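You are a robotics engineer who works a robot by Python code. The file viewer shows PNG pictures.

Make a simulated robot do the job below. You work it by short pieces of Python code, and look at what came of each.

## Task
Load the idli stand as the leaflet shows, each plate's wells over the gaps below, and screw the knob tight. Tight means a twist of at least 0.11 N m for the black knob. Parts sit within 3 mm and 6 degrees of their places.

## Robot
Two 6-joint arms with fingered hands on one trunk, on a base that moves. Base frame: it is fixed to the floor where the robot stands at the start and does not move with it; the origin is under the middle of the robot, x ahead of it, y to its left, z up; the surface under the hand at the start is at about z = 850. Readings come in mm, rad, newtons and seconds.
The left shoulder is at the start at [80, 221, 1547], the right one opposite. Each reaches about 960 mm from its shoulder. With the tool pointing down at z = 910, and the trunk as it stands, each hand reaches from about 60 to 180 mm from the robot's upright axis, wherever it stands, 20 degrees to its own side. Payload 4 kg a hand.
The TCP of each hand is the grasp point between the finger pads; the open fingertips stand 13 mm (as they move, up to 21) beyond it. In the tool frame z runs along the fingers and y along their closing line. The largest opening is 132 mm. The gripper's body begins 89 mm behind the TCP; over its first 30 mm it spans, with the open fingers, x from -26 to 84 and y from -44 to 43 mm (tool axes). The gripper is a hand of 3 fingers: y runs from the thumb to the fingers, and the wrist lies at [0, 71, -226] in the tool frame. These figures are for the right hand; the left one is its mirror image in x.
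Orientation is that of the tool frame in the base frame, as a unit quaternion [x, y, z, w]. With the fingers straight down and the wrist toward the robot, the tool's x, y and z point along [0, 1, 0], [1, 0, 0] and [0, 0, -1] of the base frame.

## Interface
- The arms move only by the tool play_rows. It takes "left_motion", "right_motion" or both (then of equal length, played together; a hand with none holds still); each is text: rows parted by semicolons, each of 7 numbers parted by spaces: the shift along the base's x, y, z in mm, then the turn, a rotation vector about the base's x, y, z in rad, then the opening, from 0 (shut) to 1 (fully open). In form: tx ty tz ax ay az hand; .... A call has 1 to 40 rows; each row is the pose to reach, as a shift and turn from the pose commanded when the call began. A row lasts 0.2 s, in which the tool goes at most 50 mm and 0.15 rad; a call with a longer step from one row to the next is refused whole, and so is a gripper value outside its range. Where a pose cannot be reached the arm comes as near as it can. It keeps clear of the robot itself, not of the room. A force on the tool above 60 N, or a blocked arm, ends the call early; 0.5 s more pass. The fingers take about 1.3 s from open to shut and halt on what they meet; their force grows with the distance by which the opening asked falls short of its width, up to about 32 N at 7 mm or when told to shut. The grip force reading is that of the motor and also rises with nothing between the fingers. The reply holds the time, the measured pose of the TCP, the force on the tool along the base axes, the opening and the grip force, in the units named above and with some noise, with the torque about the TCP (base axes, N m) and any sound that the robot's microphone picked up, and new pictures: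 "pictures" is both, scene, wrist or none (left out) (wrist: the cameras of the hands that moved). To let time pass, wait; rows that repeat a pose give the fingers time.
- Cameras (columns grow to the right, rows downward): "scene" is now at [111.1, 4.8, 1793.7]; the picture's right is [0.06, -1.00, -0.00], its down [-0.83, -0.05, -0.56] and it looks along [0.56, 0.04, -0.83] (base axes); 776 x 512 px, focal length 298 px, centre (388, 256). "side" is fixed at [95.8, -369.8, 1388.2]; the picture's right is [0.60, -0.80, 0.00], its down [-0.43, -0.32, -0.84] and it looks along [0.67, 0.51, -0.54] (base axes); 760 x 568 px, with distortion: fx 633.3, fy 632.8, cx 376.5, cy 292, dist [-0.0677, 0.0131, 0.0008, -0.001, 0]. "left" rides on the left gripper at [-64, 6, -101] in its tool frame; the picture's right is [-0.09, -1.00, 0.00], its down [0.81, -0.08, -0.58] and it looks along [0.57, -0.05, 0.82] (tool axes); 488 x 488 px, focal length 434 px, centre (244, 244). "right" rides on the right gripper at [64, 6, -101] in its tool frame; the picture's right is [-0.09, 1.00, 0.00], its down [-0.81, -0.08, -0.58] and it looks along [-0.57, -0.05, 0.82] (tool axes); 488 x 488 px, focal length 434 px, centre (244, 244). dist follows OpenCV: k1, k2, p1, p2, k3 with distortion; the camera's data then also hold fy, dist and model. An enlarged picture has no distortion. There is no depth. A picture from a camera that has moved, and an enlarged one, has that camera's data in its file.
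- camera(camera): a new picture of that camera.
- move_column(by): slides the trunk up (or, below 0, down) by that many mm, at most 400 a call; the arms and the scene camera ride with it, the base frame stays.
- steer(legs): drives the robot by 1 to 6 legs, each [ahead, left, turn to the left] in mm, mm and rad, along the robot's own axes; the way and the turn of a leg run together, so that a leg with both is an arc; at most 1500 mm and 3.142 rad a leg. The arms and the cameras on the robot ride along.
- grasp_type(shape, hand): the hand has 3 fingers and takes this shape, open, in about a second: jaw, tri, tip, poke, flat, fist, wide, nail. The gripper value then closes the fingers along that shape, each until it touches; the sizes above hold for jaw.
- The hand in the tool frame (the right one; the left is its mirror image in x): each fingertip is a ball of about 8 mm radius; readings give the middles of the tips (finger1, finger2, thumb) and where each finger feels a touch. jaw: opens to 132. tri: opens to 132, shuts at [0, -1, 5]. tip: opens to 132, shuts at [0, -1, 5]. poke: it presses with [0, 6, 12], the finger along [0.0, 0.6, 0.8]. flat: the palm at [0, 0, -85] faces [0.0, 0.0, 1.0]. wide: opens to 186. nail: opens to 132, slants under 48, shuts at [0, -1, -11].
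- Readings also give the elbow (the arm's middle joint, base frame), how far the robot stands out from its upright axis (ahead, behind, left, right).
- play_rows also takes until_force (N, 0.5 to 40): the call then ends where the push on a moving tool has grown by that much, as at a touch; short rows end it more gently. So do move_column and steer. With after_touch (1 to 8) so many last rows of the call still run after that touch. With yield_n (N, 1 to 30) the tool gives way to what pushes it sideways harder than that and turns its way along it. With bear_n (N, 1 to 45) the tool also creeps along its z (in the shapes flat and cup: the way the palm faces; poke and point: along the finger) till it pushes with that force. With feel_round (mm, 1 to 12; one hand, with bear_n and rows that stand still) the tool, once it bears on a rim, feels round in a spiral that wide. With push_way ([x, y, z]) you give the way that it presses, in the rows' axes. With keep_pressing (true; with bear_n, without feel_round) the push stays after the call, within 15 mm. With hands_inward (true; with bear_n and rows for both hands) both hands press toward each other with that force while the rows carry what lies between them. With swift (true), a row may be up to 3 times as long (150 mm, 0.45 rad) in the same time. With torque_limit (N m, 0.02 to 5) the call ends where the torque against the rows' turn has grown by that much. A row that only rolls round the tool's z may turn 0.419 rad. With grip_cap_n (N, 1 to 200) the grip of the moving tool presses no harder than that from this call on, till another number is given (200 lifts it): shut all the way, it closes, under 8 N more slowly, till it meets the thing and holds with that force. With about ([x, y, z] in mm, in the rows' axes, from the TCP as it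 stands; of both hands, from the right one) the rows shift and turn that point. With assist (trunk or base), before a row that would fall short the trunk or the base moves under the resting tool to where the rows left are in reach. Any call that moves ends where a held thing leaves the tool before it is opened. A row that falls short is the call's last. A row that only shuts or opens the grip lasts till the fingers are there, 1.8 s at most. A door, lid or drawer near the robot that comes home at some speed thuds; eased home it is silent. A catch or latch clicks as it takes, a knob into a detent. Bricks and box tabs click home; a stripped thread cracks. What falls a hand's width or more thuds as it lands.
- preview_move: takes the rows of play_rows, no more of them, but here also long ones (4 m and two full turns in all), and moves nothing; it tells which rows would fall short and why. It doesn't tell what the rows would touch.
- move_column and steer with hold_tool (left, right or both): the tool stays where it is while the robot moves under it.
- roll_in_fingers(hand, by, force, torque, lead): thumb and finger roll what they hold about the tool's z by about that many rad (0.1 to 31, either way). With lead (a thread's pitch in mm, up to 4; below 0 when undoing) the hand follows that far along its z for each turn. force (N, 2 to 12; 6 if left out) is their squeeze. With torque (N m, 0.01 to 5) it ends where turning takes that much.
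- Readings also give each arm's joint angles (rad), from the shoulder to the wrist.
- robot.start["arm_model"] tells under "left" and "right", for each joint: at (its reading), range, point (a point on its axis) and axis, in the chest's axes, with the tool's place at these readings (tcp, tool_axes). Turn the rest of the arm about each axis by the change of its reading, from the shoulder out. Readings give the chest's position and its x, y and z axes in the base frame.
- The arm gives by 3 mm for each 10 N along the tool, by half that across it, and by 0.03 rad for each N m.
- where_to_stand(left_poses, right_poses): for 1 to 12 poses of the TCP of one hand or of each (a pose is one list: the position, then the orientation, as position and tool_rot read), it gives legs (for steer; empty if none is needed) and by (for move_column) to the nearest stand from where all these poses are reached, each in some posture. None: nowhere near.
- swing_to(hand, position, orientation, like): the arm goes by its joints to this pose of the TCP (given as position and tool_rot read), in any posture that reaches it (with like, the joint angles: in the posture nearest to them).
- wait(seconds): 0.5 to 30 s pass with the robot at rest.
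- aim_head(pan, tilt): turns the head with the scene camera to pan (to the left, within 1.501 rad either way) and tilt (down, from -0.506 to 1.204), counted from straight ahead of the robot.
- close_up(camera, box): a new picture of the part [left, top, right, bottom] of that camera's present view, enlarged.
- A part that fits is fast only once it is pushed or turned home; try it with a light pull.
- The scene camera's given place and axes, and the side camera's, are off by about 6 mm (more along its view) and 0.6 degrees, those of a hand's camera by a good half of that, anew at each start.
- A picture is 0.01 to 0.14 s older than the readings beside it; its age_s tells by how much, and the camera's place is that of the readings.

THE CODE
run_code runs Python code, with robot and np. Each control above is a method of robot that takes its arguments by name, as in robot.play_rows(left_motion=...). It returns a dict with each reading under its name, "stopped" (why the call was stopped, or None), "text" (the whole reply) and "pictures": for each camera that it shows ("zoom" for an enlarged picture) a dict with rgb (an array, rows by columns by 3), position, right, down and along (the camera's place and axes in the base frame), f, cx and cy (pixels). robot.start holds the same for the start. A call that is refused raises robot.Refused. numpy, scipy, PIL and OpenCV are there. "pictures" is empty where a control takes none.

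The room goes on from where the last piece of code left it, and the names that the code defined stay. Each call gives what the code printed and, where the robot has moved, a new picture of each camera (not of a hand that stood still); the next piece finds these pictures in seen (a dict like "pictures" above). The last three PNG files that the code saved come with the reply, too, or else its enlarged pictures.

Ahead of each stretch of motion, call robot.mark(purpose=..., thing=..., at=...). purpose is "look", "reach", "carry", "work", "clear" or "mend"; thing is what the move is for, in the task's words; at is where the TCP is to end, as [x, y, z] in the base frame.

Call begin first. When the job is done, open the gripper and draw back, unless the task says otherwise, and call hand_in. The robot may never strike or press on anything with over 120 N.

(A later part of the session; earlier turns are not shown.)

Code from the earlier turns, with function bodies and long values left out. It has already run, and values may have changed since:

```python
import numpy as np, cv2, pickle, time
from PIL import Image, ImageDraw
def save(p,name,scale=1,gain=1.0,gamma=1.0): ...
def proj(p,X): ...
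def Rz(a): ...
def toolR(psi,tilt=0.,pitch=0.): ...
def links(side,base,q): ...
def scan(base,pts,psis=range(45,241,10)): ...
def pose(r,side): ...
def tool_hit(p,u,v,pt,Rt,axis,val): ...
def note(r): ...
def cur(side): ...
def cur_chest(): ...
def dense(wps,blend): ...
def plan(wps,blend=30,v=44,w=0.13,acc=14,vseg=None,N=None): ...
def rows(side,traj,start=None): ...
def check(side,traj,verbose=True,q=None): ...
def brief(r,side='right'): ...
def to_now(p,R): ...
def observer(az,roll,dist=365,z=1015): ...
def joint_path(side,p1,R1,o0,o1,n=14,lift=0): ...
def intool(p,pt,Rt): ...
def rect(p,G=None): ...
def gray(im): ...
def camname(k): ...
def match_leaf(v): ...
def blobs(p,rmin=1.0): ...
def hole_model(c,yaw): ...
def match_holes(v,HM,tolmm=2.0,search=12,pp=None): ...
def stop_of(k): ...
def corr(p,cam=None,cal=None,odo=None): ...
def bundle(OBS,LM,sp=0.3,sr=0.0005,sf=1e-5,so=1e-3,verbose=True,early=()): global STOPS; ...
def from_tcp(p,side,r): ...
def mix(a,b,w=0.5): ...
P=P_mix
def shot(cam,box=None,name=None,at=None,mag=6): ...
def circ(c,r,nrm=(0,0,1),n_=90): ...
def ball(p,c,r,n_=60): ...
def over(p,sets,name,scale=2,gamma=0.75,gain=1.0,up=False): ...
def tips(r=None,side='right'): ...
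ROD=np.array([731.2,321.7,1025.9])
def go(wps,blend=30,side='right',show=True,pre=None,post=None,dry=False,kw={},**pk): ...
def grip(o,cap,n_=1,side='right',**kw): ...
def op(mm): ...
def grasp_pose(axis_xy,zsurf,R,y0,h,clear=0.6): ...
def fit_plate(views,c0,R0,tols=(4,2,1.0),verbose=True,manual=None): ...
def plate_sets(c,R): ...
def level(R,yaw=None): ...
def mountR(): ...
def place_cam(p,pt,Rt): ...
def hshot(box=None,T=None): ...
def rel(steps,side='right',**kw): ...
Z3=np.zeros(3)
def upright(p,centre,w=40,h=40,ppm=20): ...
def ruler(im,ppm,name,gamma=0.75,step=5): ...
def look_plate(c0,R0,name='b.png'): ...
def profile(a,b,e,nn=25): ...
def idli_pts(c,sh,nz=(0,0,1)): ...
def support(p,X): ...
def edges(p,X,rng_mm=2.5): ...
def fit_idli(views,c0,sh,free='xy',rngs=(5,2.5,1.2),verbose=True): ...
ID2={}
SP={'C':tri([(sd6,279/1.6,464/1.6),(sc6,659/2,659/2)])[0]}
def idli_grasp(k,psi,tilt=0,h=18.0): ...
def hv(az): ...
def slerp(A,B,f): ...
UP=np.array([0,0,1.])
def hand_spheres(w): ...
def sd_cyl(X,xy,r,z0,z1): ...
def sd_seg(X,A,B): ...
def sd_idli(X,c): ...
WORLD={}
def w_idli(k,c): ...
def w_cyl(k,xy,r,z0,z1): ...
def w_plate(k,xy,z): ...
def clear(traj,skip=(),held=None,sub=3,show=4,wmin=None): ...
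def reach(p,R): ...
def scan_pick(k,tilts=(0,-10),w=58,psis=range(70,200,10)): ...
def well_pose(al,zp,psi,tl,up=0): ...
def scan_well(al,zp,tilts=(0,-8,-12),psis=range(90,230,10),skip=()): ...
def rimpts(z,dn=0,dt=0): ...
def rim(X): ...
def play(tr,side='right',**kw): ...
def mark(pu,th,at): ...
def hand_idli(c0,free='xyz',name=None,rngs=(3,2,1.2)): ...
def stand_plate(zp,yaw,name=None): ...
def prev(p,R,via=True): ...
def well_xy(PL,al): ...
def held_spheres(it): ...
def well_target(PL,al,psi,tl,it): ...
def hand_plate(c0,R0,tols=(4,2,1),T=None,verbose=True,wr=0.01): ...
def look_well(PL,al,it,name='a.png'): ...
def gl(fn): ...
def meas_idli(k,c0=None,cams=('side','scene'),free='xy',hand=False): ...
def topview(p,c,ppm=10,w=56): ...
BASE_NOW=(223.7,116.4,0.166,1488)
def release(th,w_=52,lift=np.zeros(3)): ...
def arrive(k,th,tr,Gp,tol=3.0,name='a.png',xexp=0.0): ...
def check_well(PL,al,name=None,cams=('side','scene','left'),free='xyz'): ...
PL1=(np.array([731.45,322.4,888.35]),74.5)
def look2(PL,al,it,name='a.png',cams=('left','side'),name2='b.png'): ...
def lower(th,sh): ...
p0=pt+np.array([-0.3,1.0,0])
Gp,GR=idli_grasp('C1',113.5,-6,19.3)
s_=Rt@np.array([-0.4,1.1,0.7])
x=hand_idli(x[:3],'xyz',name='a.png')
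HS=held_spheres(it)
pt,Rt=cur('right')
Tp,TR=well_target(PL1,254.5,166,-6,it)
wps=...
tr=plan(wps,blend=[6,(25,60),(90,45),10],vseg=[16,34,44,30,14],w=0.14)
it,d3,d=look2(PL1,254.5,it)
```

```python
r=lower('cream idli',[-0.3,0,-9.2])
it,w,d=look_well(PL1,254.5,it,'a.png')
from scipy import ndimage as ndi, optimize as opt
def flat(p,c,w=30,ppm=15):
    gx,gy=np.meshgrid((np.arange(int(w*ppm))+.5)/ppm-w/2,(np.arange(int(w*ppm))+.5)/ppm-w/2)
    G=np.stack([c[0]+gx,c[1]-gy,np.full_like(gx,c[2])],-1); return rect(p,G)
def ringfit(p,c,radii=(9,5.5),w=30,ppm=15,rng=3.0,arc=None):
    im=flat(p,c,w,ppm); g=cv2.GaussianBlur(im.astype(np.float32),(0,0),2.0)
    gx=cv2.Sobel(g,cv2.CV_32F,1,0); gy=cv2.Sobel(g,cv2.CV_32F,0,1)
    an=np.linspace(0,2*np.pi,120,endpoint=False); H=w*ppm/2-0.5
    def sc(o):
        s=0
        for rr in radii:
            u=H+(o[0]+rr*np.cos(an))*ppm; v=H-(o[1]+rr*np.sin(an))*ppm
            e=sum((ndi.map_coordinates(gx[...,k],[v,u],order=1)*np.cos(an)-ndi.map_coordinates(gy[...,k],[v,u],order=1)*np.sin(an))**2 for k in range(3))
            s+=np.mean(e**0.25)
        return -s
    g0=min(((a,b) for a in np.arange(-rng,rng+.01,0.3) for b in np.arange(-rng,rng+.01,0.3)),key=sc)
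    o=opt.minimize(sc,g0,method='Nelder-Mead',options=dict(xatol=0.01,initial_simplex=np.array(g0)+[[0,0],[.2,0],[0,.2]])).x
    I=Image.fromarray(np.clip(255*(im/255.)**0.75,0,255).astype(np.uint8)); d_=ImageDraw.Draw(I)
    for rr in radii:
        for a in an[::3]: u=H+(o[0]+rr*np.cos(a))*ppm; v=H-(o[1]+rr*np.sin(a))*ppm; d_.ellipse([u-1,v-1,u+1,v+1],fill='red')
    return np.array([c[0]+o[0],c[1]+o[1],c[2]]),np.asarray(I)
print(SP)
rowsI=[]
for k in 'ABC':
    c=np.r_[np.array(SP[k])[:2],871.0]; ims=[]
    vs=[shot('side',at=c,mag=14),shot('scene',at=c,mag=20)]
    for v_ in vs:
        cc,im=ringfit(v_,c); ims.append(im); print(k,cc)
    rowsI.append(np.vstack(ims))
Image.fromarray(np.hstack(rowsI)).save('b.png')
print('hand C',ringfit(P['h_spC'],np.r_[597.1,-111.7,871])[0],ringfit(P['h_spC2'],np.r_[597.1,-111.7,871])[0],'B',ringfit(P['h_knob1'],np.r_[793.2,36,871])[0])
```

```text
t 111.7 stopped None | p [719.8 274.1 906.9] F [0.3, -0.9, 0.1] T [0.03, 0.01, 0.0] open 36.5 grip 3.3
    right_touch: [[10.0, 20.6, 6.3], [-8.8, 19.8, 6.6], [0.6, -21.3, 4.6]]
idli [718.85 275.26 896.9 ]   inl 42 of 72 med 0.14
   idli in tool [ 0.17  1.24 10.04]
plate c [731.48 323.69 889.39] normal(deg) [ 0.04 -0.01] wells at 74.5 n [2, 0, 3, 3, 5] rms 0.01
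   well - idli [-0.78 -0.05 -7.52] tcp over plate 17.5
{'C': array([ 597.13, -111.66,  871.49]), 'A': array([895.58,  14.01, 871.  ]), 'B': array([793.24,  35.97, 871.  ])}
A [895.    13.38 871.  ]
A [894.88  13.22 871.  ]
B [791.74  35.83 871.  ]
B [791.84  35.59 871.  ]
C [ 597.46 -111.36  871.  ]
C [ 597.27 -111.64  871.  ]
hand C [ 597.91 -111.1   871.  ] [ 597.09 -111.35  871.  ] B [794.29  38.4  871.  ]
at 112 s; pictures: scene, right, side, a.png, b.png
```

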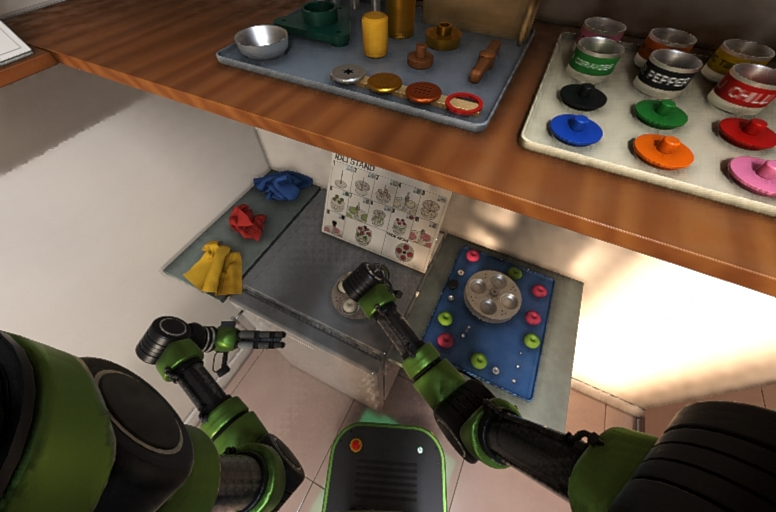

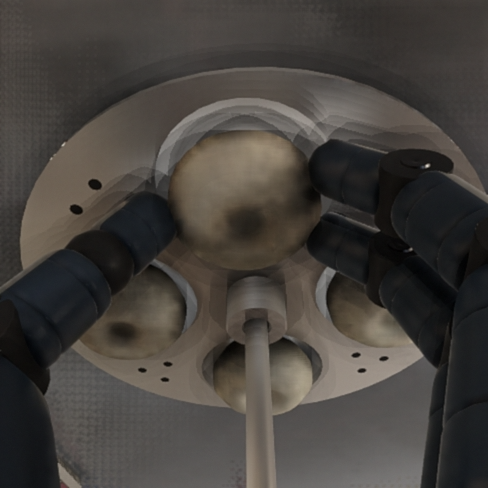

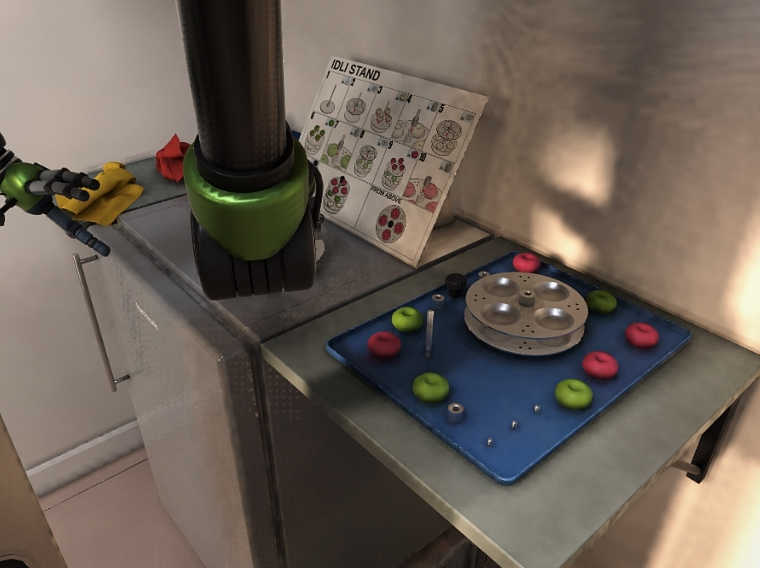

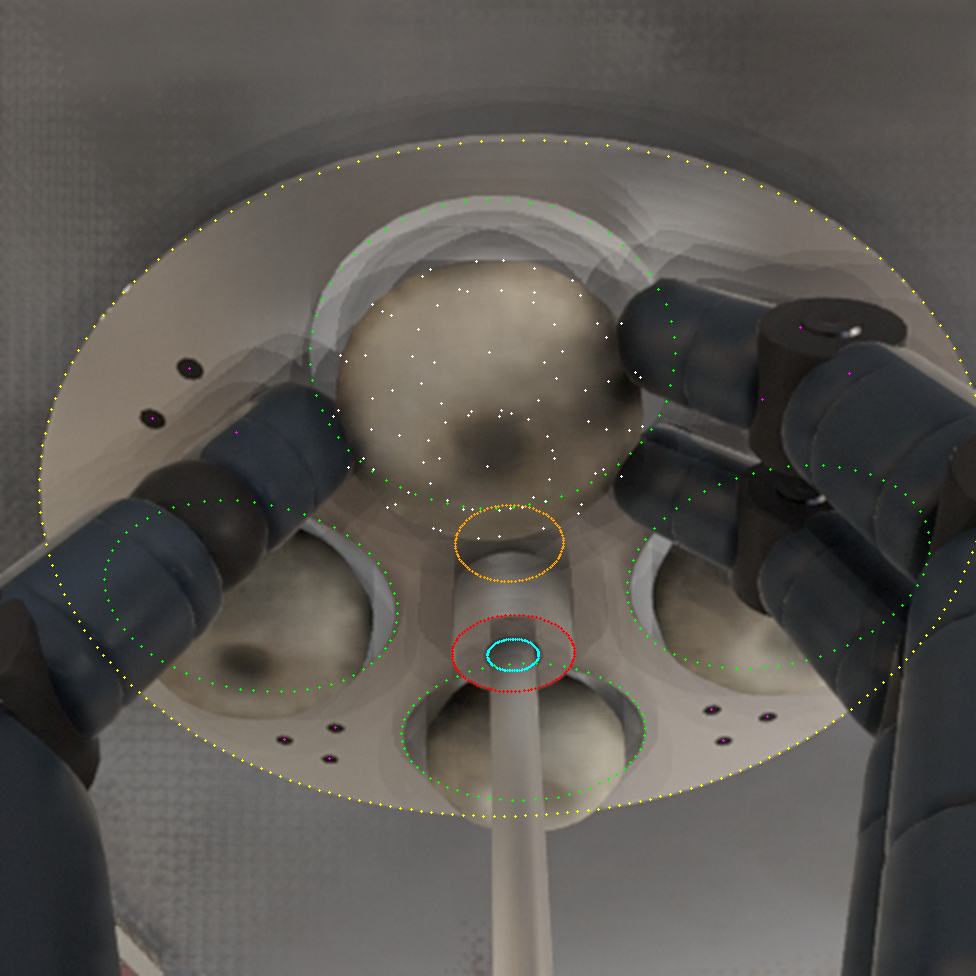

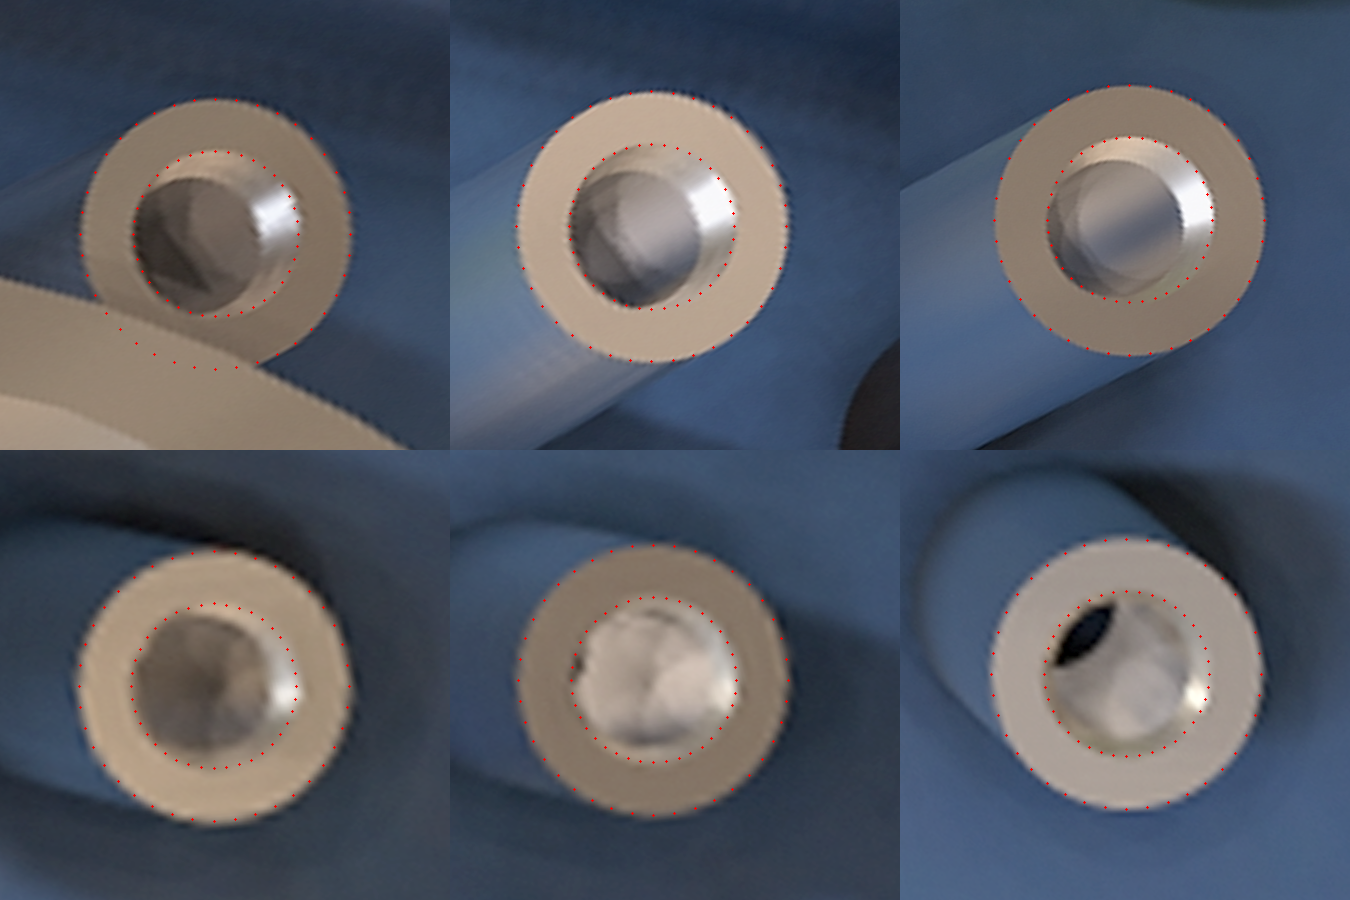

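```python
SP={'A':np.array([894.95,13.3,871.]),'B':np.array([791.8,35.7,871.]),'C':np.array([597.3,-111.5,871.])}
for k in SP: w_cyl('sp'+k,SP[k][:2],9,852.9,871)
def sp_grasp(k,psi,y0=2.0,zt=870.2):
    R=toolR(psi); return np.r_[SP[k][:2]-(R@np.array([0,y0,0]))[:2],zt],R
def scan_sp(k,w_=30,psis=range(60,200,10)):
    s=[]
    for psi in psis:
        p,R=sp_grasp(k,psi); m,q=reach(p,R); m2,_=reach(p+UP*60,R)
        if min(m,m2)<0.05 or q[3]<0.3 or q[6]>0: continue
        o=clear([(p+UP*60,R,op(w_)),(p,R,op(w_))],skip=('sp'+k,'floor'),sub=6,show=0)[0]; s.append('%d:%.0f(%s-%s)'%(psi,o[0],o[1],o[2]))
    print(k,' '.join(s))
for k in SP: scan_sp(k)
for psi in range(120,215,10):
    print(psi,[round(float(reach(np.r_[ROD[:2],z_],toolR(psi))[0]),2) for z_ in (1052,1000,945)])
S_,N=hand_spheres(18); 
for s,nm in zip(S_,N): print(nm,s,end='; ')
```

```text
A 70:-9(stackA-th) 80:-7(stackA-th) 90:-3(rim-f2tip) 100:-3(rim-f2tip) 110:-3(rim-f2tip) 120:-3(rim-f2tip) 130:-3(knob-f1) 140:-5(knob-f1) 150:-4(knob-f1) 160:-1(knob-f2) 170:-4(knob-f2) 180:-5(knob-f2)
B 90:-6(stackA-th) 100:-7(stackA-th) 110:-7(stackA-th) 120:-5(stackA-th) 130:-2(stackA-th) 140:1(rim-f2tip) 150:-4(knob-th) 160:-9(knob-th) 170:-11(knob-thtip) 180:-12(knob-thtip)
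C 80:-8(G2-f2tip) 90:-9(G2-f2tip) 100:-8(G2-f2tip) 110:-7(G2-f2tip) 120:-3(G2-f2tip) 130:-0(rim-f1tip) 140:-1(rim-f1tip) 150:-0(rim-f1tip) 160:0(rim-f1tip)
120 [-1.0, 0.05, 0.17]
130 [0.03, 0.13, 0.26]
140 [0.12, 0.23, 0.34]
150 [0.22, 0.32, 0.44]
160 [0.3, 0.41, 0.53]
170 [0.39, 0.5, 0.62]
180 [0.47, 0.58, 0.71]
190 [0.49, 0.55, 0.62]
200 [0.33, 0.37, 0.43]
210 [0.15, 0.18, 0.22]
f1tip [12. 17.  5.  8.]; f1tip [12.   20.84  1.14  8.25]; f1tip [12.   24.68 -2.72  8.5 ]; f1tip [12.   28.51 -6.58  8.75]; f1tip [ 12.    32.35 -10.44   9.  ]; f1 [ 12.    32.35 -10.44   9.5 ]; f1 [ 12.    35.66 -17.21   9.7 ]; f1 [ 12.    38.96 -23.98   9.9 ]; f1 [ 12.    42.27 -30.75  10.1 ]; f1 [ 12.    45.58 -37.52  10.3 ]; f1 [ 12.    48.88 -44.29  10.5 ]; f1 [ 12.    48.88 -44.29  10.5 ]; f1 [ 12.    45.74 -51.58  10.42]; f1 [ 12.    42.59 -58.86  10.33]; f1 [ 12.    39.44 -66.15  10.25]; f1 [ 12.    36.29 -73.43  10.17]; f1 [ 12.    33.15 -80.72  10.08]; f1 [ 12.  30. -88.  10.]; f1nail [ 9.  20.  12.   2.5]; f1nail [15.  20.  12.   2.5]; f2tip [-12.  17.   5.   8.]; f2tip [-12.    20.84   1.14   8.25]; f2tip [-12.    24.68  -2.72   8.5 ]; f2tip [-12.    28.51  -6.58   8.75]; f2tip [-12.    32.35 -10.44   9.  ]; f2 [-12.    32.35 -10.44   9.5 ]; f2 [-12.    35.66 -17.21   9.7 ]; f2 [-12.    38.96 -23.98   9.9 ]; f2 [-12.    42.27 -30.75  10.1 ]; f2 [-12.    45.58 -37.52  10.3 ]; f2 [-12.    48.88 -44.29  10.5 ]; f2 [-12.    48.88 -44.29  10.5 ]; f2 [-12.    45.74 -51.58  10.42]; f2 [-12.    42.59 -58.86  10.33]; f2 [-12.    39.44 -66.15  10.25]; f2 [-12.    36.29 -73.43  10.17]; f2 [-12.    33.15 -80.72  10.08]; f2 [-12.  30. -88.  10.]; f2nail [-15.   20.   12.    2.5]; f2nail [-9.  20.  12.   2.5]; thtip [  0. -18.   4.   9.]; thtip [  0.   -20.66  -0.29   9.  ]; thtip [  0.   -23.32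  -4.57   9.  ]; thtip [  0.   -25.97  -8.86   9.  ]; thtip [  0.   -28.63 -13.15   9.  ]; th [  0.   -28.63 -13.15  10.  ]; th [  0.   -32.08 -19.18  10.3 ]; th [  0.   -35.53 -25.21  10.6 ]; th [  0.   -38.98 -31.24  10.9 ]; th [  0.   -42.43 -37.26  11.2 ]; th [  0.   -45.88 -43.29  11.5 ]; th [  0.   -45.88 -43.29  11.5 ]; th [  0.   -43.74 -50.25  11.42]; th [  0.   -41.59 -57.2   11.33]; th [  0.   -39.44 -64.15  11.25]; th [  0.   -37.29 -71.1   11.17]; th [  0.   -35.15 -78.05  11.08]; th [  0. -33. -85.  11.]; thnail [ -3.  -21.   12.8   2.7]; thnail [  3.  -21.   12.8   2.7]; body [   0.  -25. -112.   28.]; body [   0.    -14.5  -112.75   28.  ]; body [   0.    -4.  -113.5   28. ]; body [   0.      6.5  -114.25   28.  ]; body [   0.   17. -115.   28.]; strap [  0.     4.61 -99.55   5.  ]; strap [  -8.28    3.77 -100.24    5.  ]; strap [ -16.      1.31 -102.29    5.  ]; strap [ -22.63   -2.6  -105.54    5.  ]; strap [ -27.71   -7.7  -109.77    5.  ]; strap [ -30.91  -13.63 -114.71    5.  ]; strap [ -32.  -20. -120.    5.]; strap [ -30.91  -26.37 -125.29    5.  ]; strap [ -27.71  -32.3  -130.23    5.  ]; strap [ -22.63  -37.4  -134.46    5.  ]; strap [ -16.    -41.31 -137.71    5.  ]; strap [  -8.28  -43.77 -139.76    5.  ]; strap [  -0.    -44.61 -140.45    5.  ]; strap [   8.28  -43.77 -139.76    5.  ]; strap [  16.    -41.31 -137.71    5.  ]; strap [  22.63  -37.4  -134.46    5.  ]; strap [  27.71  -32.3  -130.23    5.  ]; strap [  30.91  -26.37 -125.29    5.  ]; strap [  32.  -20. -120.    5.]; strap [  30.91  -13.63 -114.71    5.  ]; strap [  27.71   -7.7  -109.77    5.  ]; strap [  22.63   -2.6  -105.54    5.  ]; strap [  16.      1.31 -102.29    5.  ]; strap [   8.28    3.77 -100.24    5.  ]; flange [   0.   12. -156.   36.]; flange [   0.    23.5 -169.5   37.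 ]; flange [   0.   35. -183.   38.]; wrist [   0.   71. -226.   66.]; cam [  67.    5. -107.   13.]; cam [  77.    6. -121.   13.]; bracket [  30.   -8. -118.    8.]; bracket [  36.     -7.   -117.67    7.83]; bracket [  42.     -6.   -117.33    7.67]; bracket [  48.    -5.  -117.     7.5]; bracket [  54.     -4.   -116.67    7.33]; bracket [  60.     -3.   -116.33    7.17]; bracket [  66.   -2. -116.    7.]; box [ -34.   -4. -114.   11.]; box [ -34.    -4.  -121.5   11. ]; box [ -34.   -4. -129.   11.];
at 112 s; pictures: none, as the robot has not moved
```

```python
def scan_sp(k,w_=30,psis=range(60,200,10),zt=870.2,show=1):
    s=[]
    for psi in psis:
        p,R=sp_grasp(k,psi,2.5,zt); m,q=reach(p,R); m2,_=reach(p+UP*50,R)
        if min(m,m2)<0.05 or q[3]<0.3 or q[6]>0: continue
        o=clear([(p+UP*50,R,op(w_)),(p,R,op(w_))],skip=('sp'+k,'floor'),sub=6,show=0); s.append('%d:'%psi+','.join('%.1f(%s-%s)'%(a[0],a[1],a[2]) for a in o[:show]))
    print(k,w_,zt,' '.join(s))
for zt in (870.2,871.7):
    scan_sp('C',24,range(115,180,5),zt); scan_sp('B',24,range(125,155,4),zt); scan_sp('A',24,range(100,185,10),zt)
ims=[]
for k in 'CB':
    c=np.r_[SP[k][:2],862.]; v_=shot('scene',at=c,mag=11); im=flat(v_,c,120,5)
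    I=Image.fromarray(np.clip(255*(im/255.)**0.7,0,255).astype(np.uint8)); d_=ImageDraw.Draw(I)
    gx,gy=np.meshgrid(np.arange(-60,60,1.),np.arange(-60,60,1.)); X=np.stack([c[0]+gx.ravel(),c[1]+gy.ravel(),np.full(gx.size,861.)],1); dd=WORLD['rim'](X)
    for a,b in zip(gx.ravel()[np.abs(dd)<0.4],gy.ravel()[np.abs(dd)<0.4]): d_.point([300+a*5,300-b*5],fill='yellow')
    d_.ellipse([255,255,345,345],outline='red'); ims.append(np.asarray(I))
Image.fromarray(np.hstack(ims)).save('a.png')
```

```text
C 24 870.2 115:-4.3(G2-f2tip) 120:-2.6(G2-f2tip) 125:-0.7(G2-f2tip) 130:1.4(G2-f2tip) 135:1.3(rim-f1tip) 140:1.2(rim-f1tip) 145:1.4(rim-f1tip) 150:1.6(rim-f1tip) 155:2.0(rim-f1tip) 160:2.6(rim-f1tip) 165:3.3(rim-f1tip)
B 24 870.2 125:-2.5(stackA-th) 129:-1.0(stackA-th) 133:0.4(stackA-th) 137:1.9(rim-f2tip) 141:1.5(knob-th) 145:-0.8(knob-th) 149:-3.1(knob-th) 153:-5.2(knob-th)
A 24 870.2 100:-0.7(rim-f2tip) 110:-0.9(rim-f2tip) 120:-0.7(rim-f2tip) 130:-1.5(knob-f1) 140:-2.9(knob-f1) 150:-2.1(knob-f1) 160:0.9(knob-f2) 170:-2.2(knob-f2) 180:-2.9(knob-f2)
C 24 871.7 115:-3.4(G2-f2tip) 120:-2.0(G2-f2tip) 125:-0.2(G2-f2tip) 130:1.5(G2-f2tip) 135:2.4(rim-f1tip) 140:2.4(rim-f1tip) 145:2.5(rim-f1tip) 150:2.7(rim-f1tip) 155:3.1(rim-f1tip) 160:3.6(rim-f1tip) 165:4.2(rim-f1tip)
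B 24 871.7 125:-2.2(stackA-th) 129:-0.8(stackA-th) 133:0.9(stackA-th) 137:2.5(rim-f2tip) 141:1.7(knob-th) 145:-0.6(knob-th) 149:-2.8(knob-th) 153:-4.8(knob-th)
A 24 871.7 100:0.1(rim-f2tip) 110:-0.2(rim-f2tip) 120:-0.0(rim-f2tip) 130:-0.9(knob-f1) 140:-2.1(knob-f1) 150:-1.0(knob-f1) 160:1.7(knob-f2) 170:-1.1(knob-f2) 180:-2.1(knob-f2)
at 112 s; pictures: a.png
```

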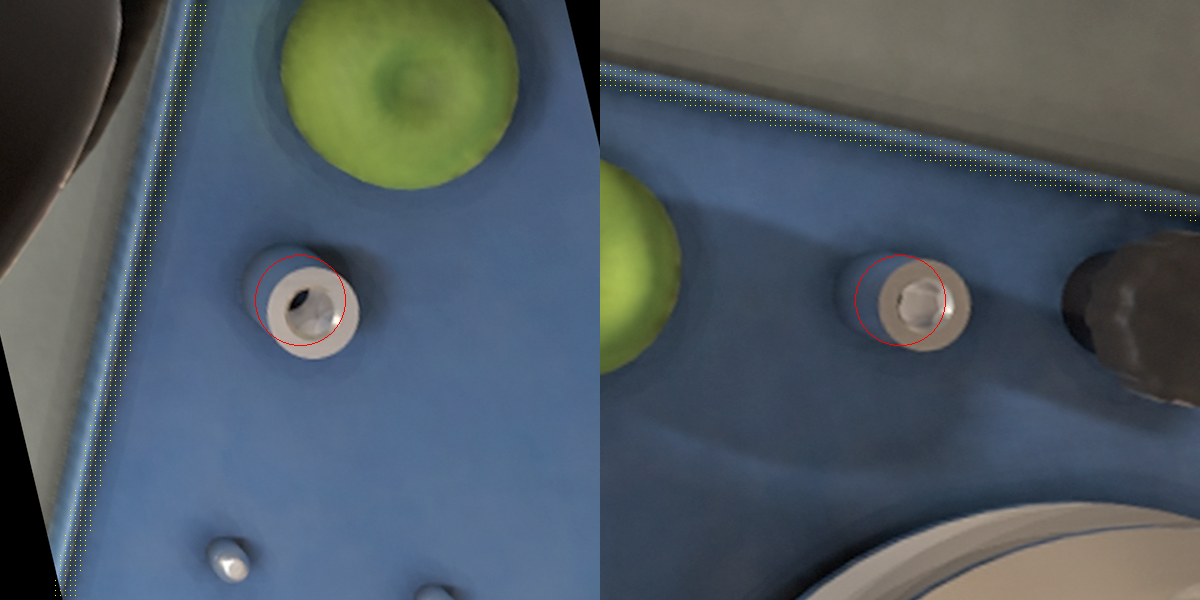

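```python
w_idli('I1d',np.r_[well_xy(PL1,254.5)[:2],891.0])
pt,Rt=cur('right')
def path_to_sp(pt,Rt,Gp,GR,w0=52):
    wps=[(pt,Rt,op(w0)),(pt+UP*45+hv(255)*3,Rt,op(w0)),(np.r_[pt[:2],970]+hv(250)*70,slerp(Rt,GR,0.2),op(45)),(Gp+UP*85+hv(70)*25,GR,op(24)),(Gp+UP*22,GR,op(24))]
    return plan(wps,blend=[(20,30),(35,60),(80,45)],vseg=[30,44,44,26])
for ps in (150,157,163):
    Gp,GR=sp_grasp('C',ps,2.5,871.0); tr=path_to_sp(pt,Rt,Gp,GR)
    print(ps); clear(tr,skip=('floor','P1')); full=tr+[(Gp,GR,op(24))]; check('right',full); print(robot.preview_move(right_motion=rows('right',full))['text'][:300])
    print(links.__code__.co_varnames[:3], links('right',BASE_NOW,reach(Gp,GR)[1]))
```

```text
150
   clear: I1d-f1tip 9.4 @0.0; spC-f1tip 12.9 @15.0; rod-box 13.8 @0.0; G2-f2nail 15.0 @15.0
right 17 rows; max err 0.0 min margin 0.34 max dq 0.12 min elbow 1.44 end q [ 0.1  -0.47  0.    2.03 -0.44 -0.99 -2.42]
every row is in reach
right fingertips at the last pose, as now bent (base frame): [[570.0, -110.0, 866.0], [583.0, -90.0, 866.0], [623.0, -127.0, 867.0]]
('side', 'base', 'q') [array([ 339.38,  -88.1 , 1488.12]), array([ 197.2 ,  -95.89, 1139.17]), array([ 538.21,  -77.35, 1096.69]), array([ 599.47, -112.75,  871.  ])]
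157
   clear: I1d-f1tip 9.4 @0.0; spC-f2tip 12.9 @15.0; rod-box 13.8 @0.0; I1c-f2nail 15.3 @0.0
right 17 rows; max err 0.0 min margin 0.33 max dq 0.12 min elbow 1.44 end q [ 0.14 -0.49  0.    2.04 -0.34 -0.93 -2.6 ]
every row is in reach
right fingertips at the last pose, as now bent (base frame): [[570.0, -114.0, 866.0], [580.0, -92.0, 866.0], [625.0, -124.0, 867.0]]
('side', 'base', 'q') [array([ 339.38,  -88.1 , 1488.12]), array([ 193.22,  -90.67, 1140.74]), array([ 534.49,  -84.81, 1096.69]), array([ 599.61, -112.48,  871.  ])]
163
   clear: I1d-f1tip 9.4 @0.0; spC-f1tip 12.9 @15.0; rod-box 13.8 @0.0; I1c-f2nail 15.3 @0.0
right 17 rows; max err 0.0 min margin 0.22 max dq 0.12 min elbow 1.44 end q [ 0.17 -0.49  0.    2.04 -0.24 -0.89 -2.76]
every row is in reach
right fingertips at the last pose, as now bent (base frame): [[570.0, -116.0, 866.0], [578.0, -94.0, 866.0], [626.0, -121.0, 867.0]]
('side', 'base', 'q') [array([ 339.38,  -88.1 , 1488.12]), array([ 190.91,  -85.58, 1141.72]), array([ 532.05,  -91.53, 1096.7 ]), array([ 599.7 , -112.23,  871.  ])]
at 112 s; pictures: scene, side
```

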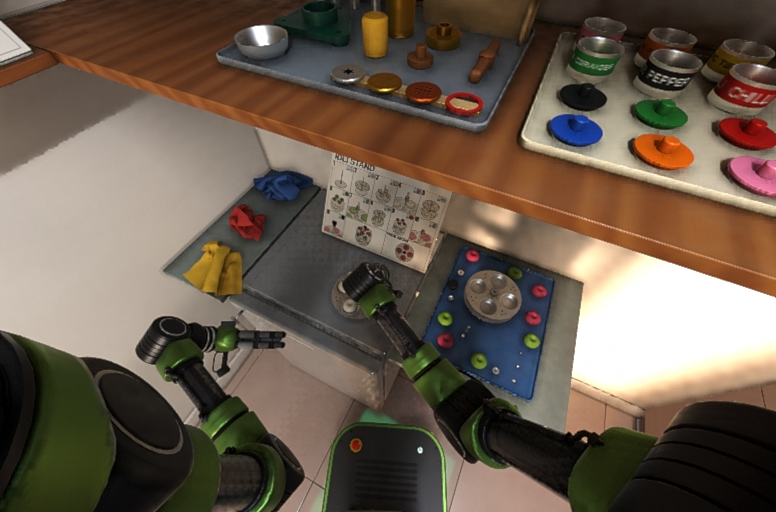

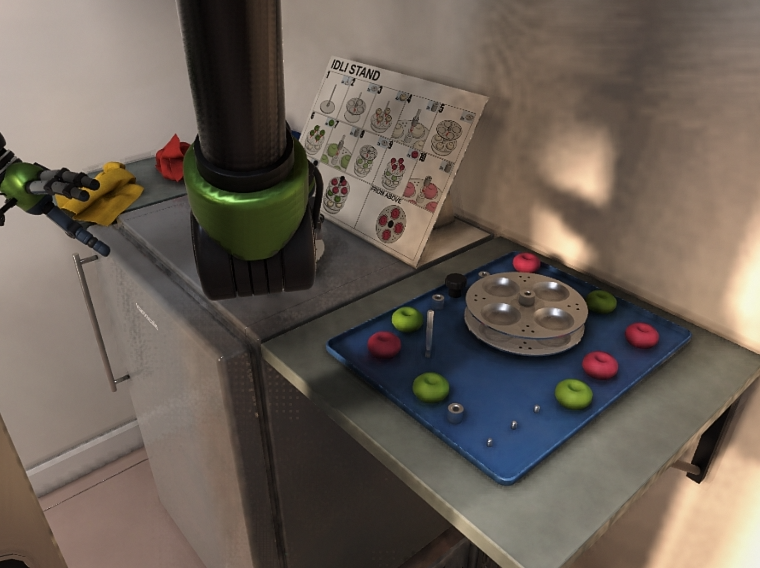

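```python
r=release('cream idli',52,np.array([-0.3,0,0.2]))
pt,Rt=cur('right')
Gp,GR=sp_grasp('C',157,2.5,871.0); tr=path_to_sp(pt,Rt,Gp,GR)
mark('reach','spacer',Gp)
r=play(tr)
def hand_ring(c,name='a.png',radii=(9,5.5),rng=3.0):
    h=hshot(); u,v=proj(h,np.array([c]))[0] if np.ndim(proj(h,np.array([c])))>1 else proj(h,c)
    u=float(np.clip(u,70,418)); v=float(np.clip(v,70,418)); z=hshot([int(u-70),int(v-70),int(u+70),int(v+70)])
    cc,im=ringfit(z,c,radii,rng=rng); pt,Rt=cur('right'); print('   ring',cc,'in tool',Rt.T@(cc-pt))
    if name: Image.fromarray(np.hstack([im,cv2.resize(np.asarray(z['rgb']),im.shape[:2])])).save(name)
    return cc
cc=hand_ring(SP['C'])
c,R=stand_plate(888.3,74.5,'b.png')
for al in (254.5,164.5): x_=check_well(PL1,al,None,cams=('scene','left'),free='tilt')
```

```text
t 112.9 stopped None | p [719.8 274.2 906.9] F [0.4, 0.3, 0.4] T [-0.01, -0.01, 0.02] open 50.6 grip 0.0
right 16 rows; max err 0.0 min margin 0.33 max dq 0.12 min elbow 1.44 end q [ 0.14 -0.49  0.    2.1  -0.32 -0.99 -2.62]
t 117.3 stopped None | p [ 597.7 -113.3  892.5] F [0.3, -0.2, 0.0] T [0.0, 0.0, 0.02] open 25.5 grip 0.1
   off [-1.9  -0.82 -0.5 ] [ 0.   -0.    2.75]
   ring [ 596.62 -109.14  871.  ] in tool [-3.42  2.61 21.5 ]
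plate c [731.32 322.35 888.33] normal(deg) [0.05 0.01] wells at 74.5 n [11, 12] rms 0.10
  well 254: off [ 0.75 -0.98  3.2 ] tilt [-1.84  1.21]
  well 164: off [1.33 0.1  3.46] tilt [-0.91 -0.29]
at 117 s; pictures: scene, right, side, a.png, b.png
```

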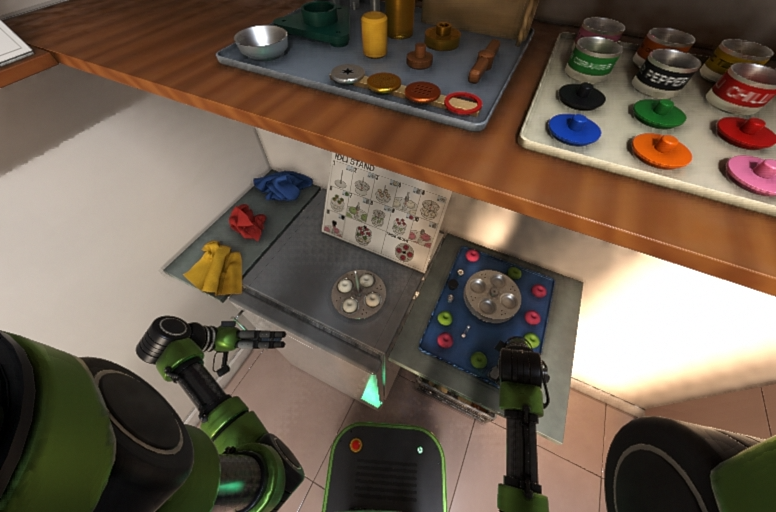

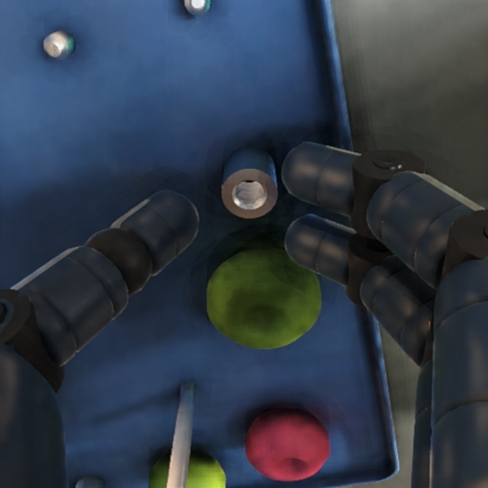

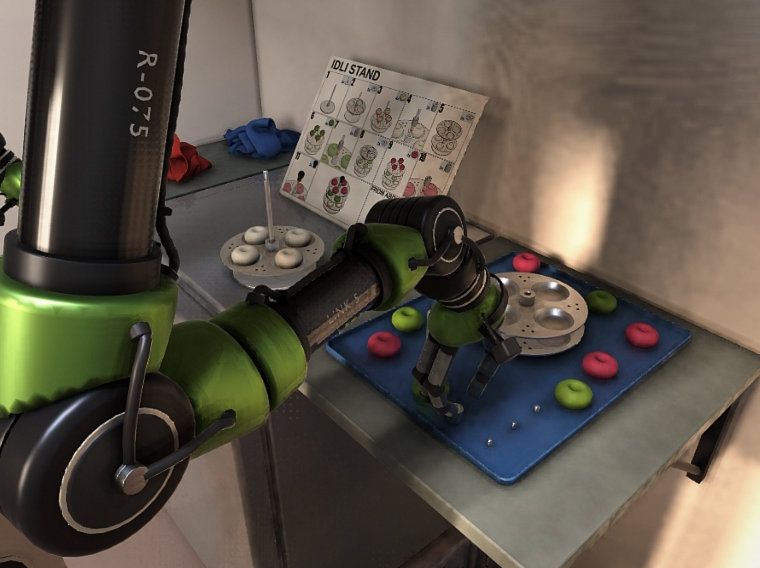

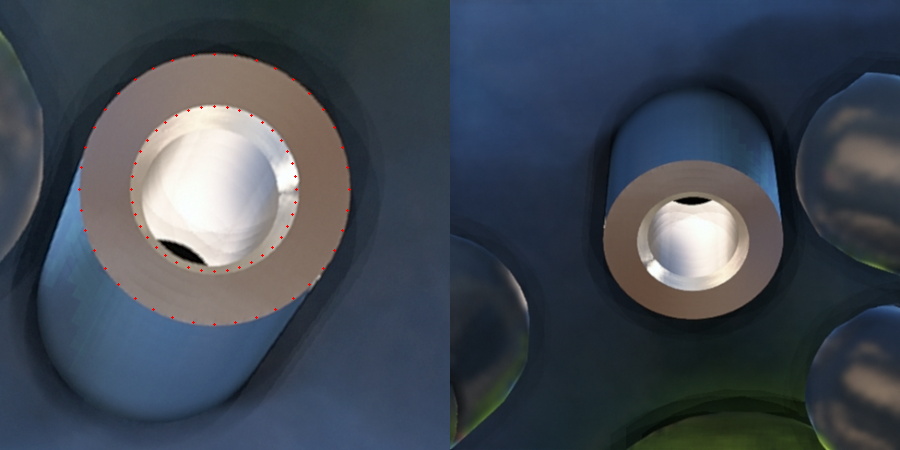

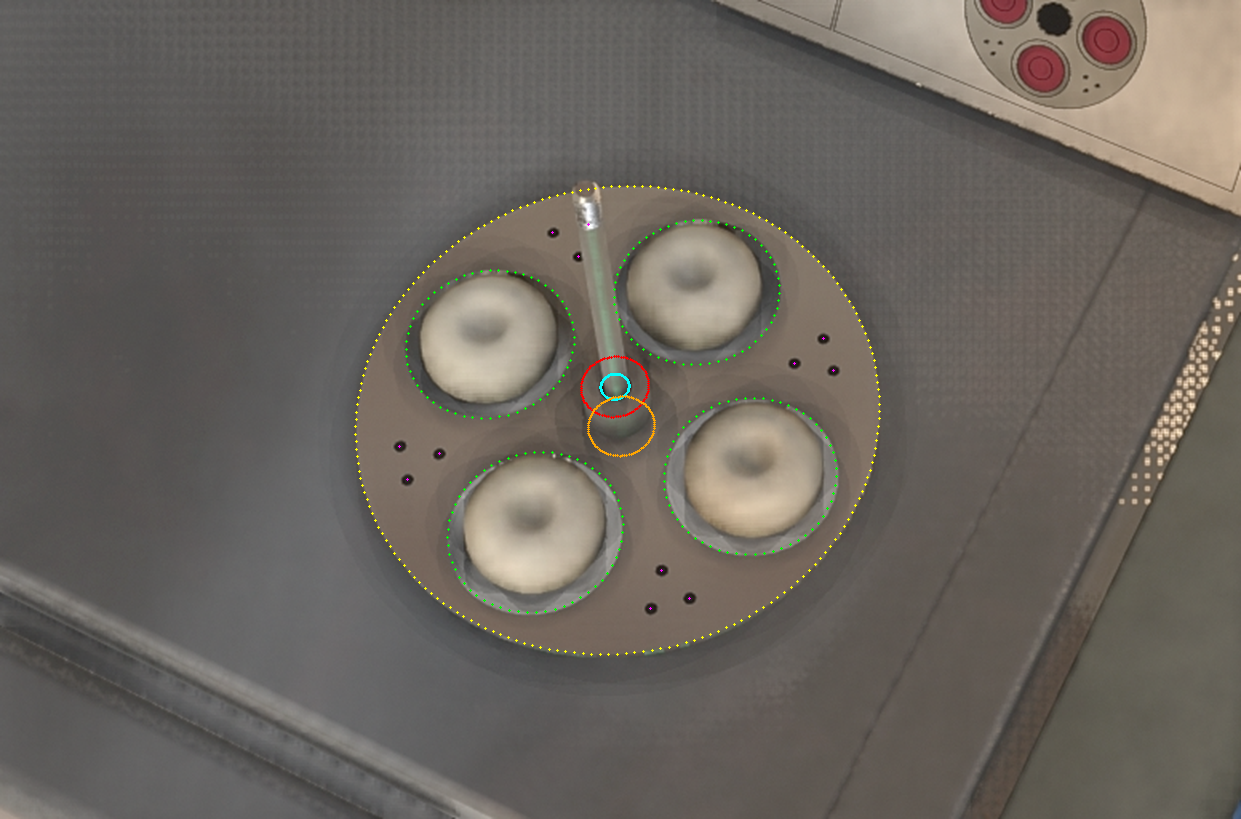

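```python
pt,Rt=cur('right'); e_=Rt.T@(cc-pt)
sh=Rt@np.array([e_[0]*0.75,e_[1]-2.5,0]); sh[2]=871.0-pt[2]; print(sh)
o_=op(24)
r=rel([(sh*[0.9,0.9,0.3],Z3,o_),(sh*[1,1,0.7],Z3,o_),(sh,Z3,o_)],until_force=3)
cc=hand_ring(cc)
z=shot('side',at=SP['C'],mag=8); save(z,'b.png',1.2,gamma=0.75)
```

```text
[  0.9   2.4 -21.5]
t 118.7 stopped None | p [ 598.9 -110.4  871.6] F [0.2, 0.8, 0.3] T [-0.05, 0.03, -0.01] open 25.5 grip 0.0
   ring [ 596.97 -109.22  871.  ] in tool [-0.34  2.24  0.6 ]
at 119 s; pictures: scene, right, side, a.png, b.png
```

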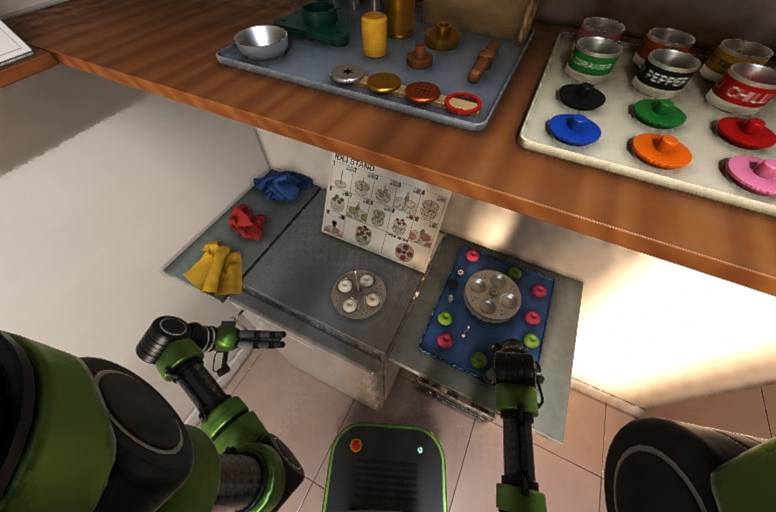

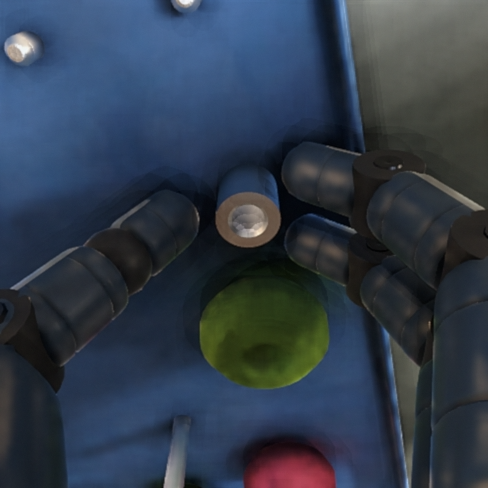

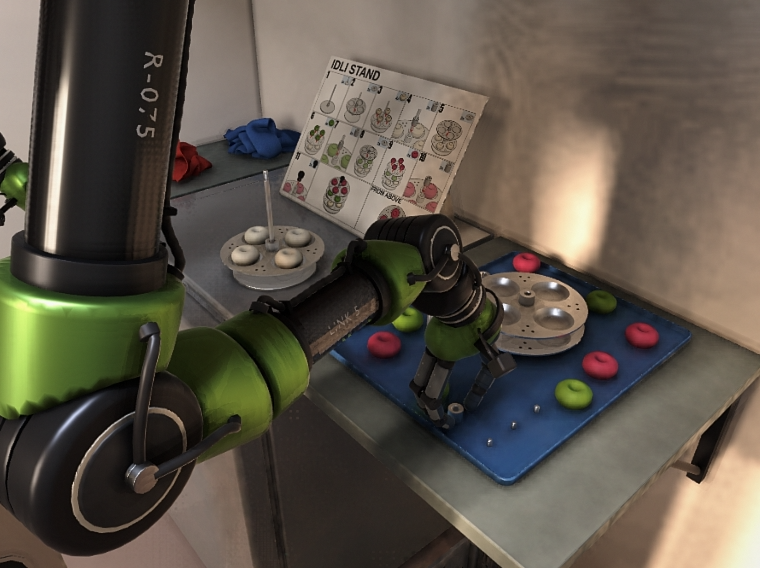

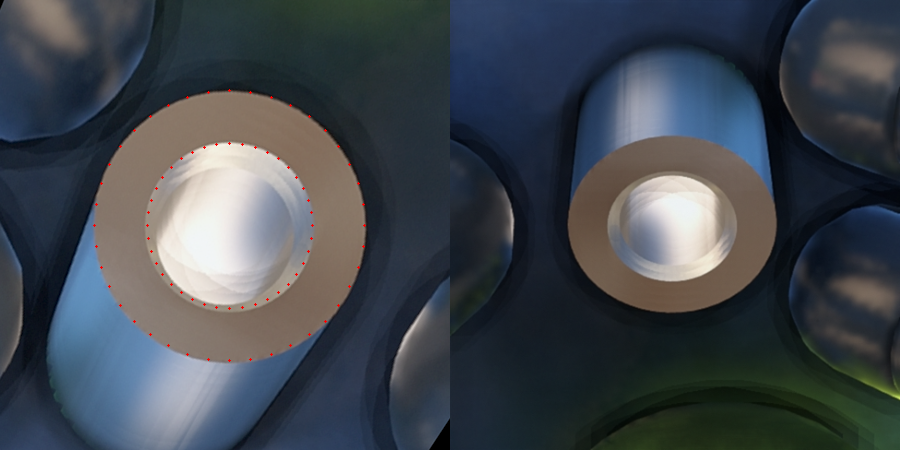

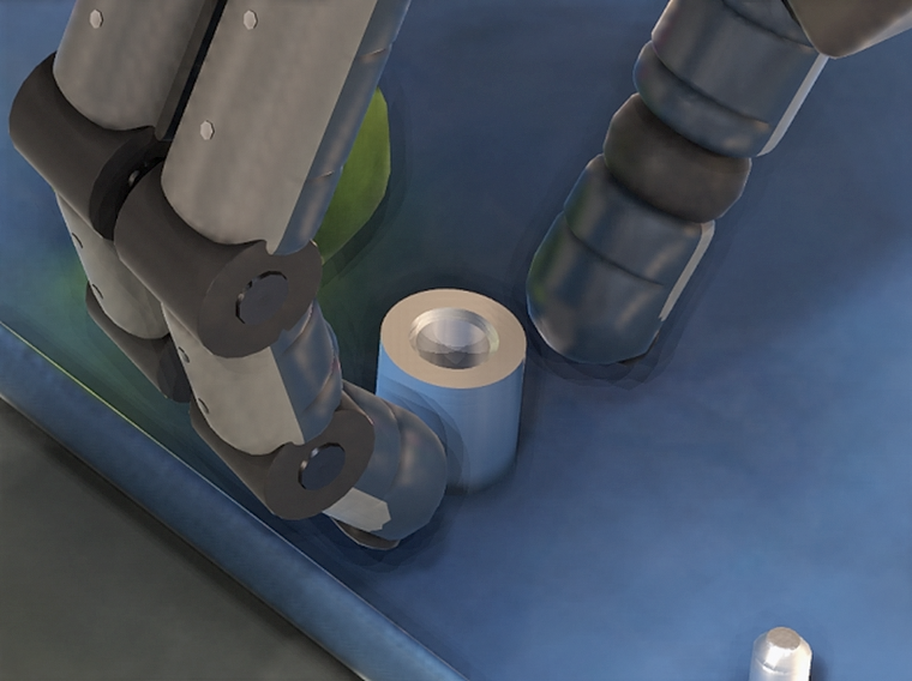

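```python
s_=np.array([0,0,-1.0])
r=rel([(s_,Z3,0),(s_,Z3,0)],grip_cap_n=4.5); print(r['right_fingertips'])
cc=hand_ring(cc)
z=shot('side',at=SP['C'],mag=8); save(z,'b.png',1.2,gamma=0.75)
```

```text
t 119.7 stopped None | p [ 599.7 -110.1  870.6] F [-0.3, -0.4, 0.3] T [0.03, 0.01, 0.0] open 9.3 grip 0.1
    right_touch: [[8.1, 9.1, 5.8], [-5.5, 8.9, 4.9], [1.4, -6.3, 3.0]]
[[11.6, 14.2, 5.9], [-11.7, 11.6, 5.5], [-0.3, -14.3, 4.3]]
   ring [ 597.29 -109.61  871.  ] in tool [ 0.49  2.41 -0.4 ]
at 120 s; pictures: scene, right, side, a.png, b.png
```

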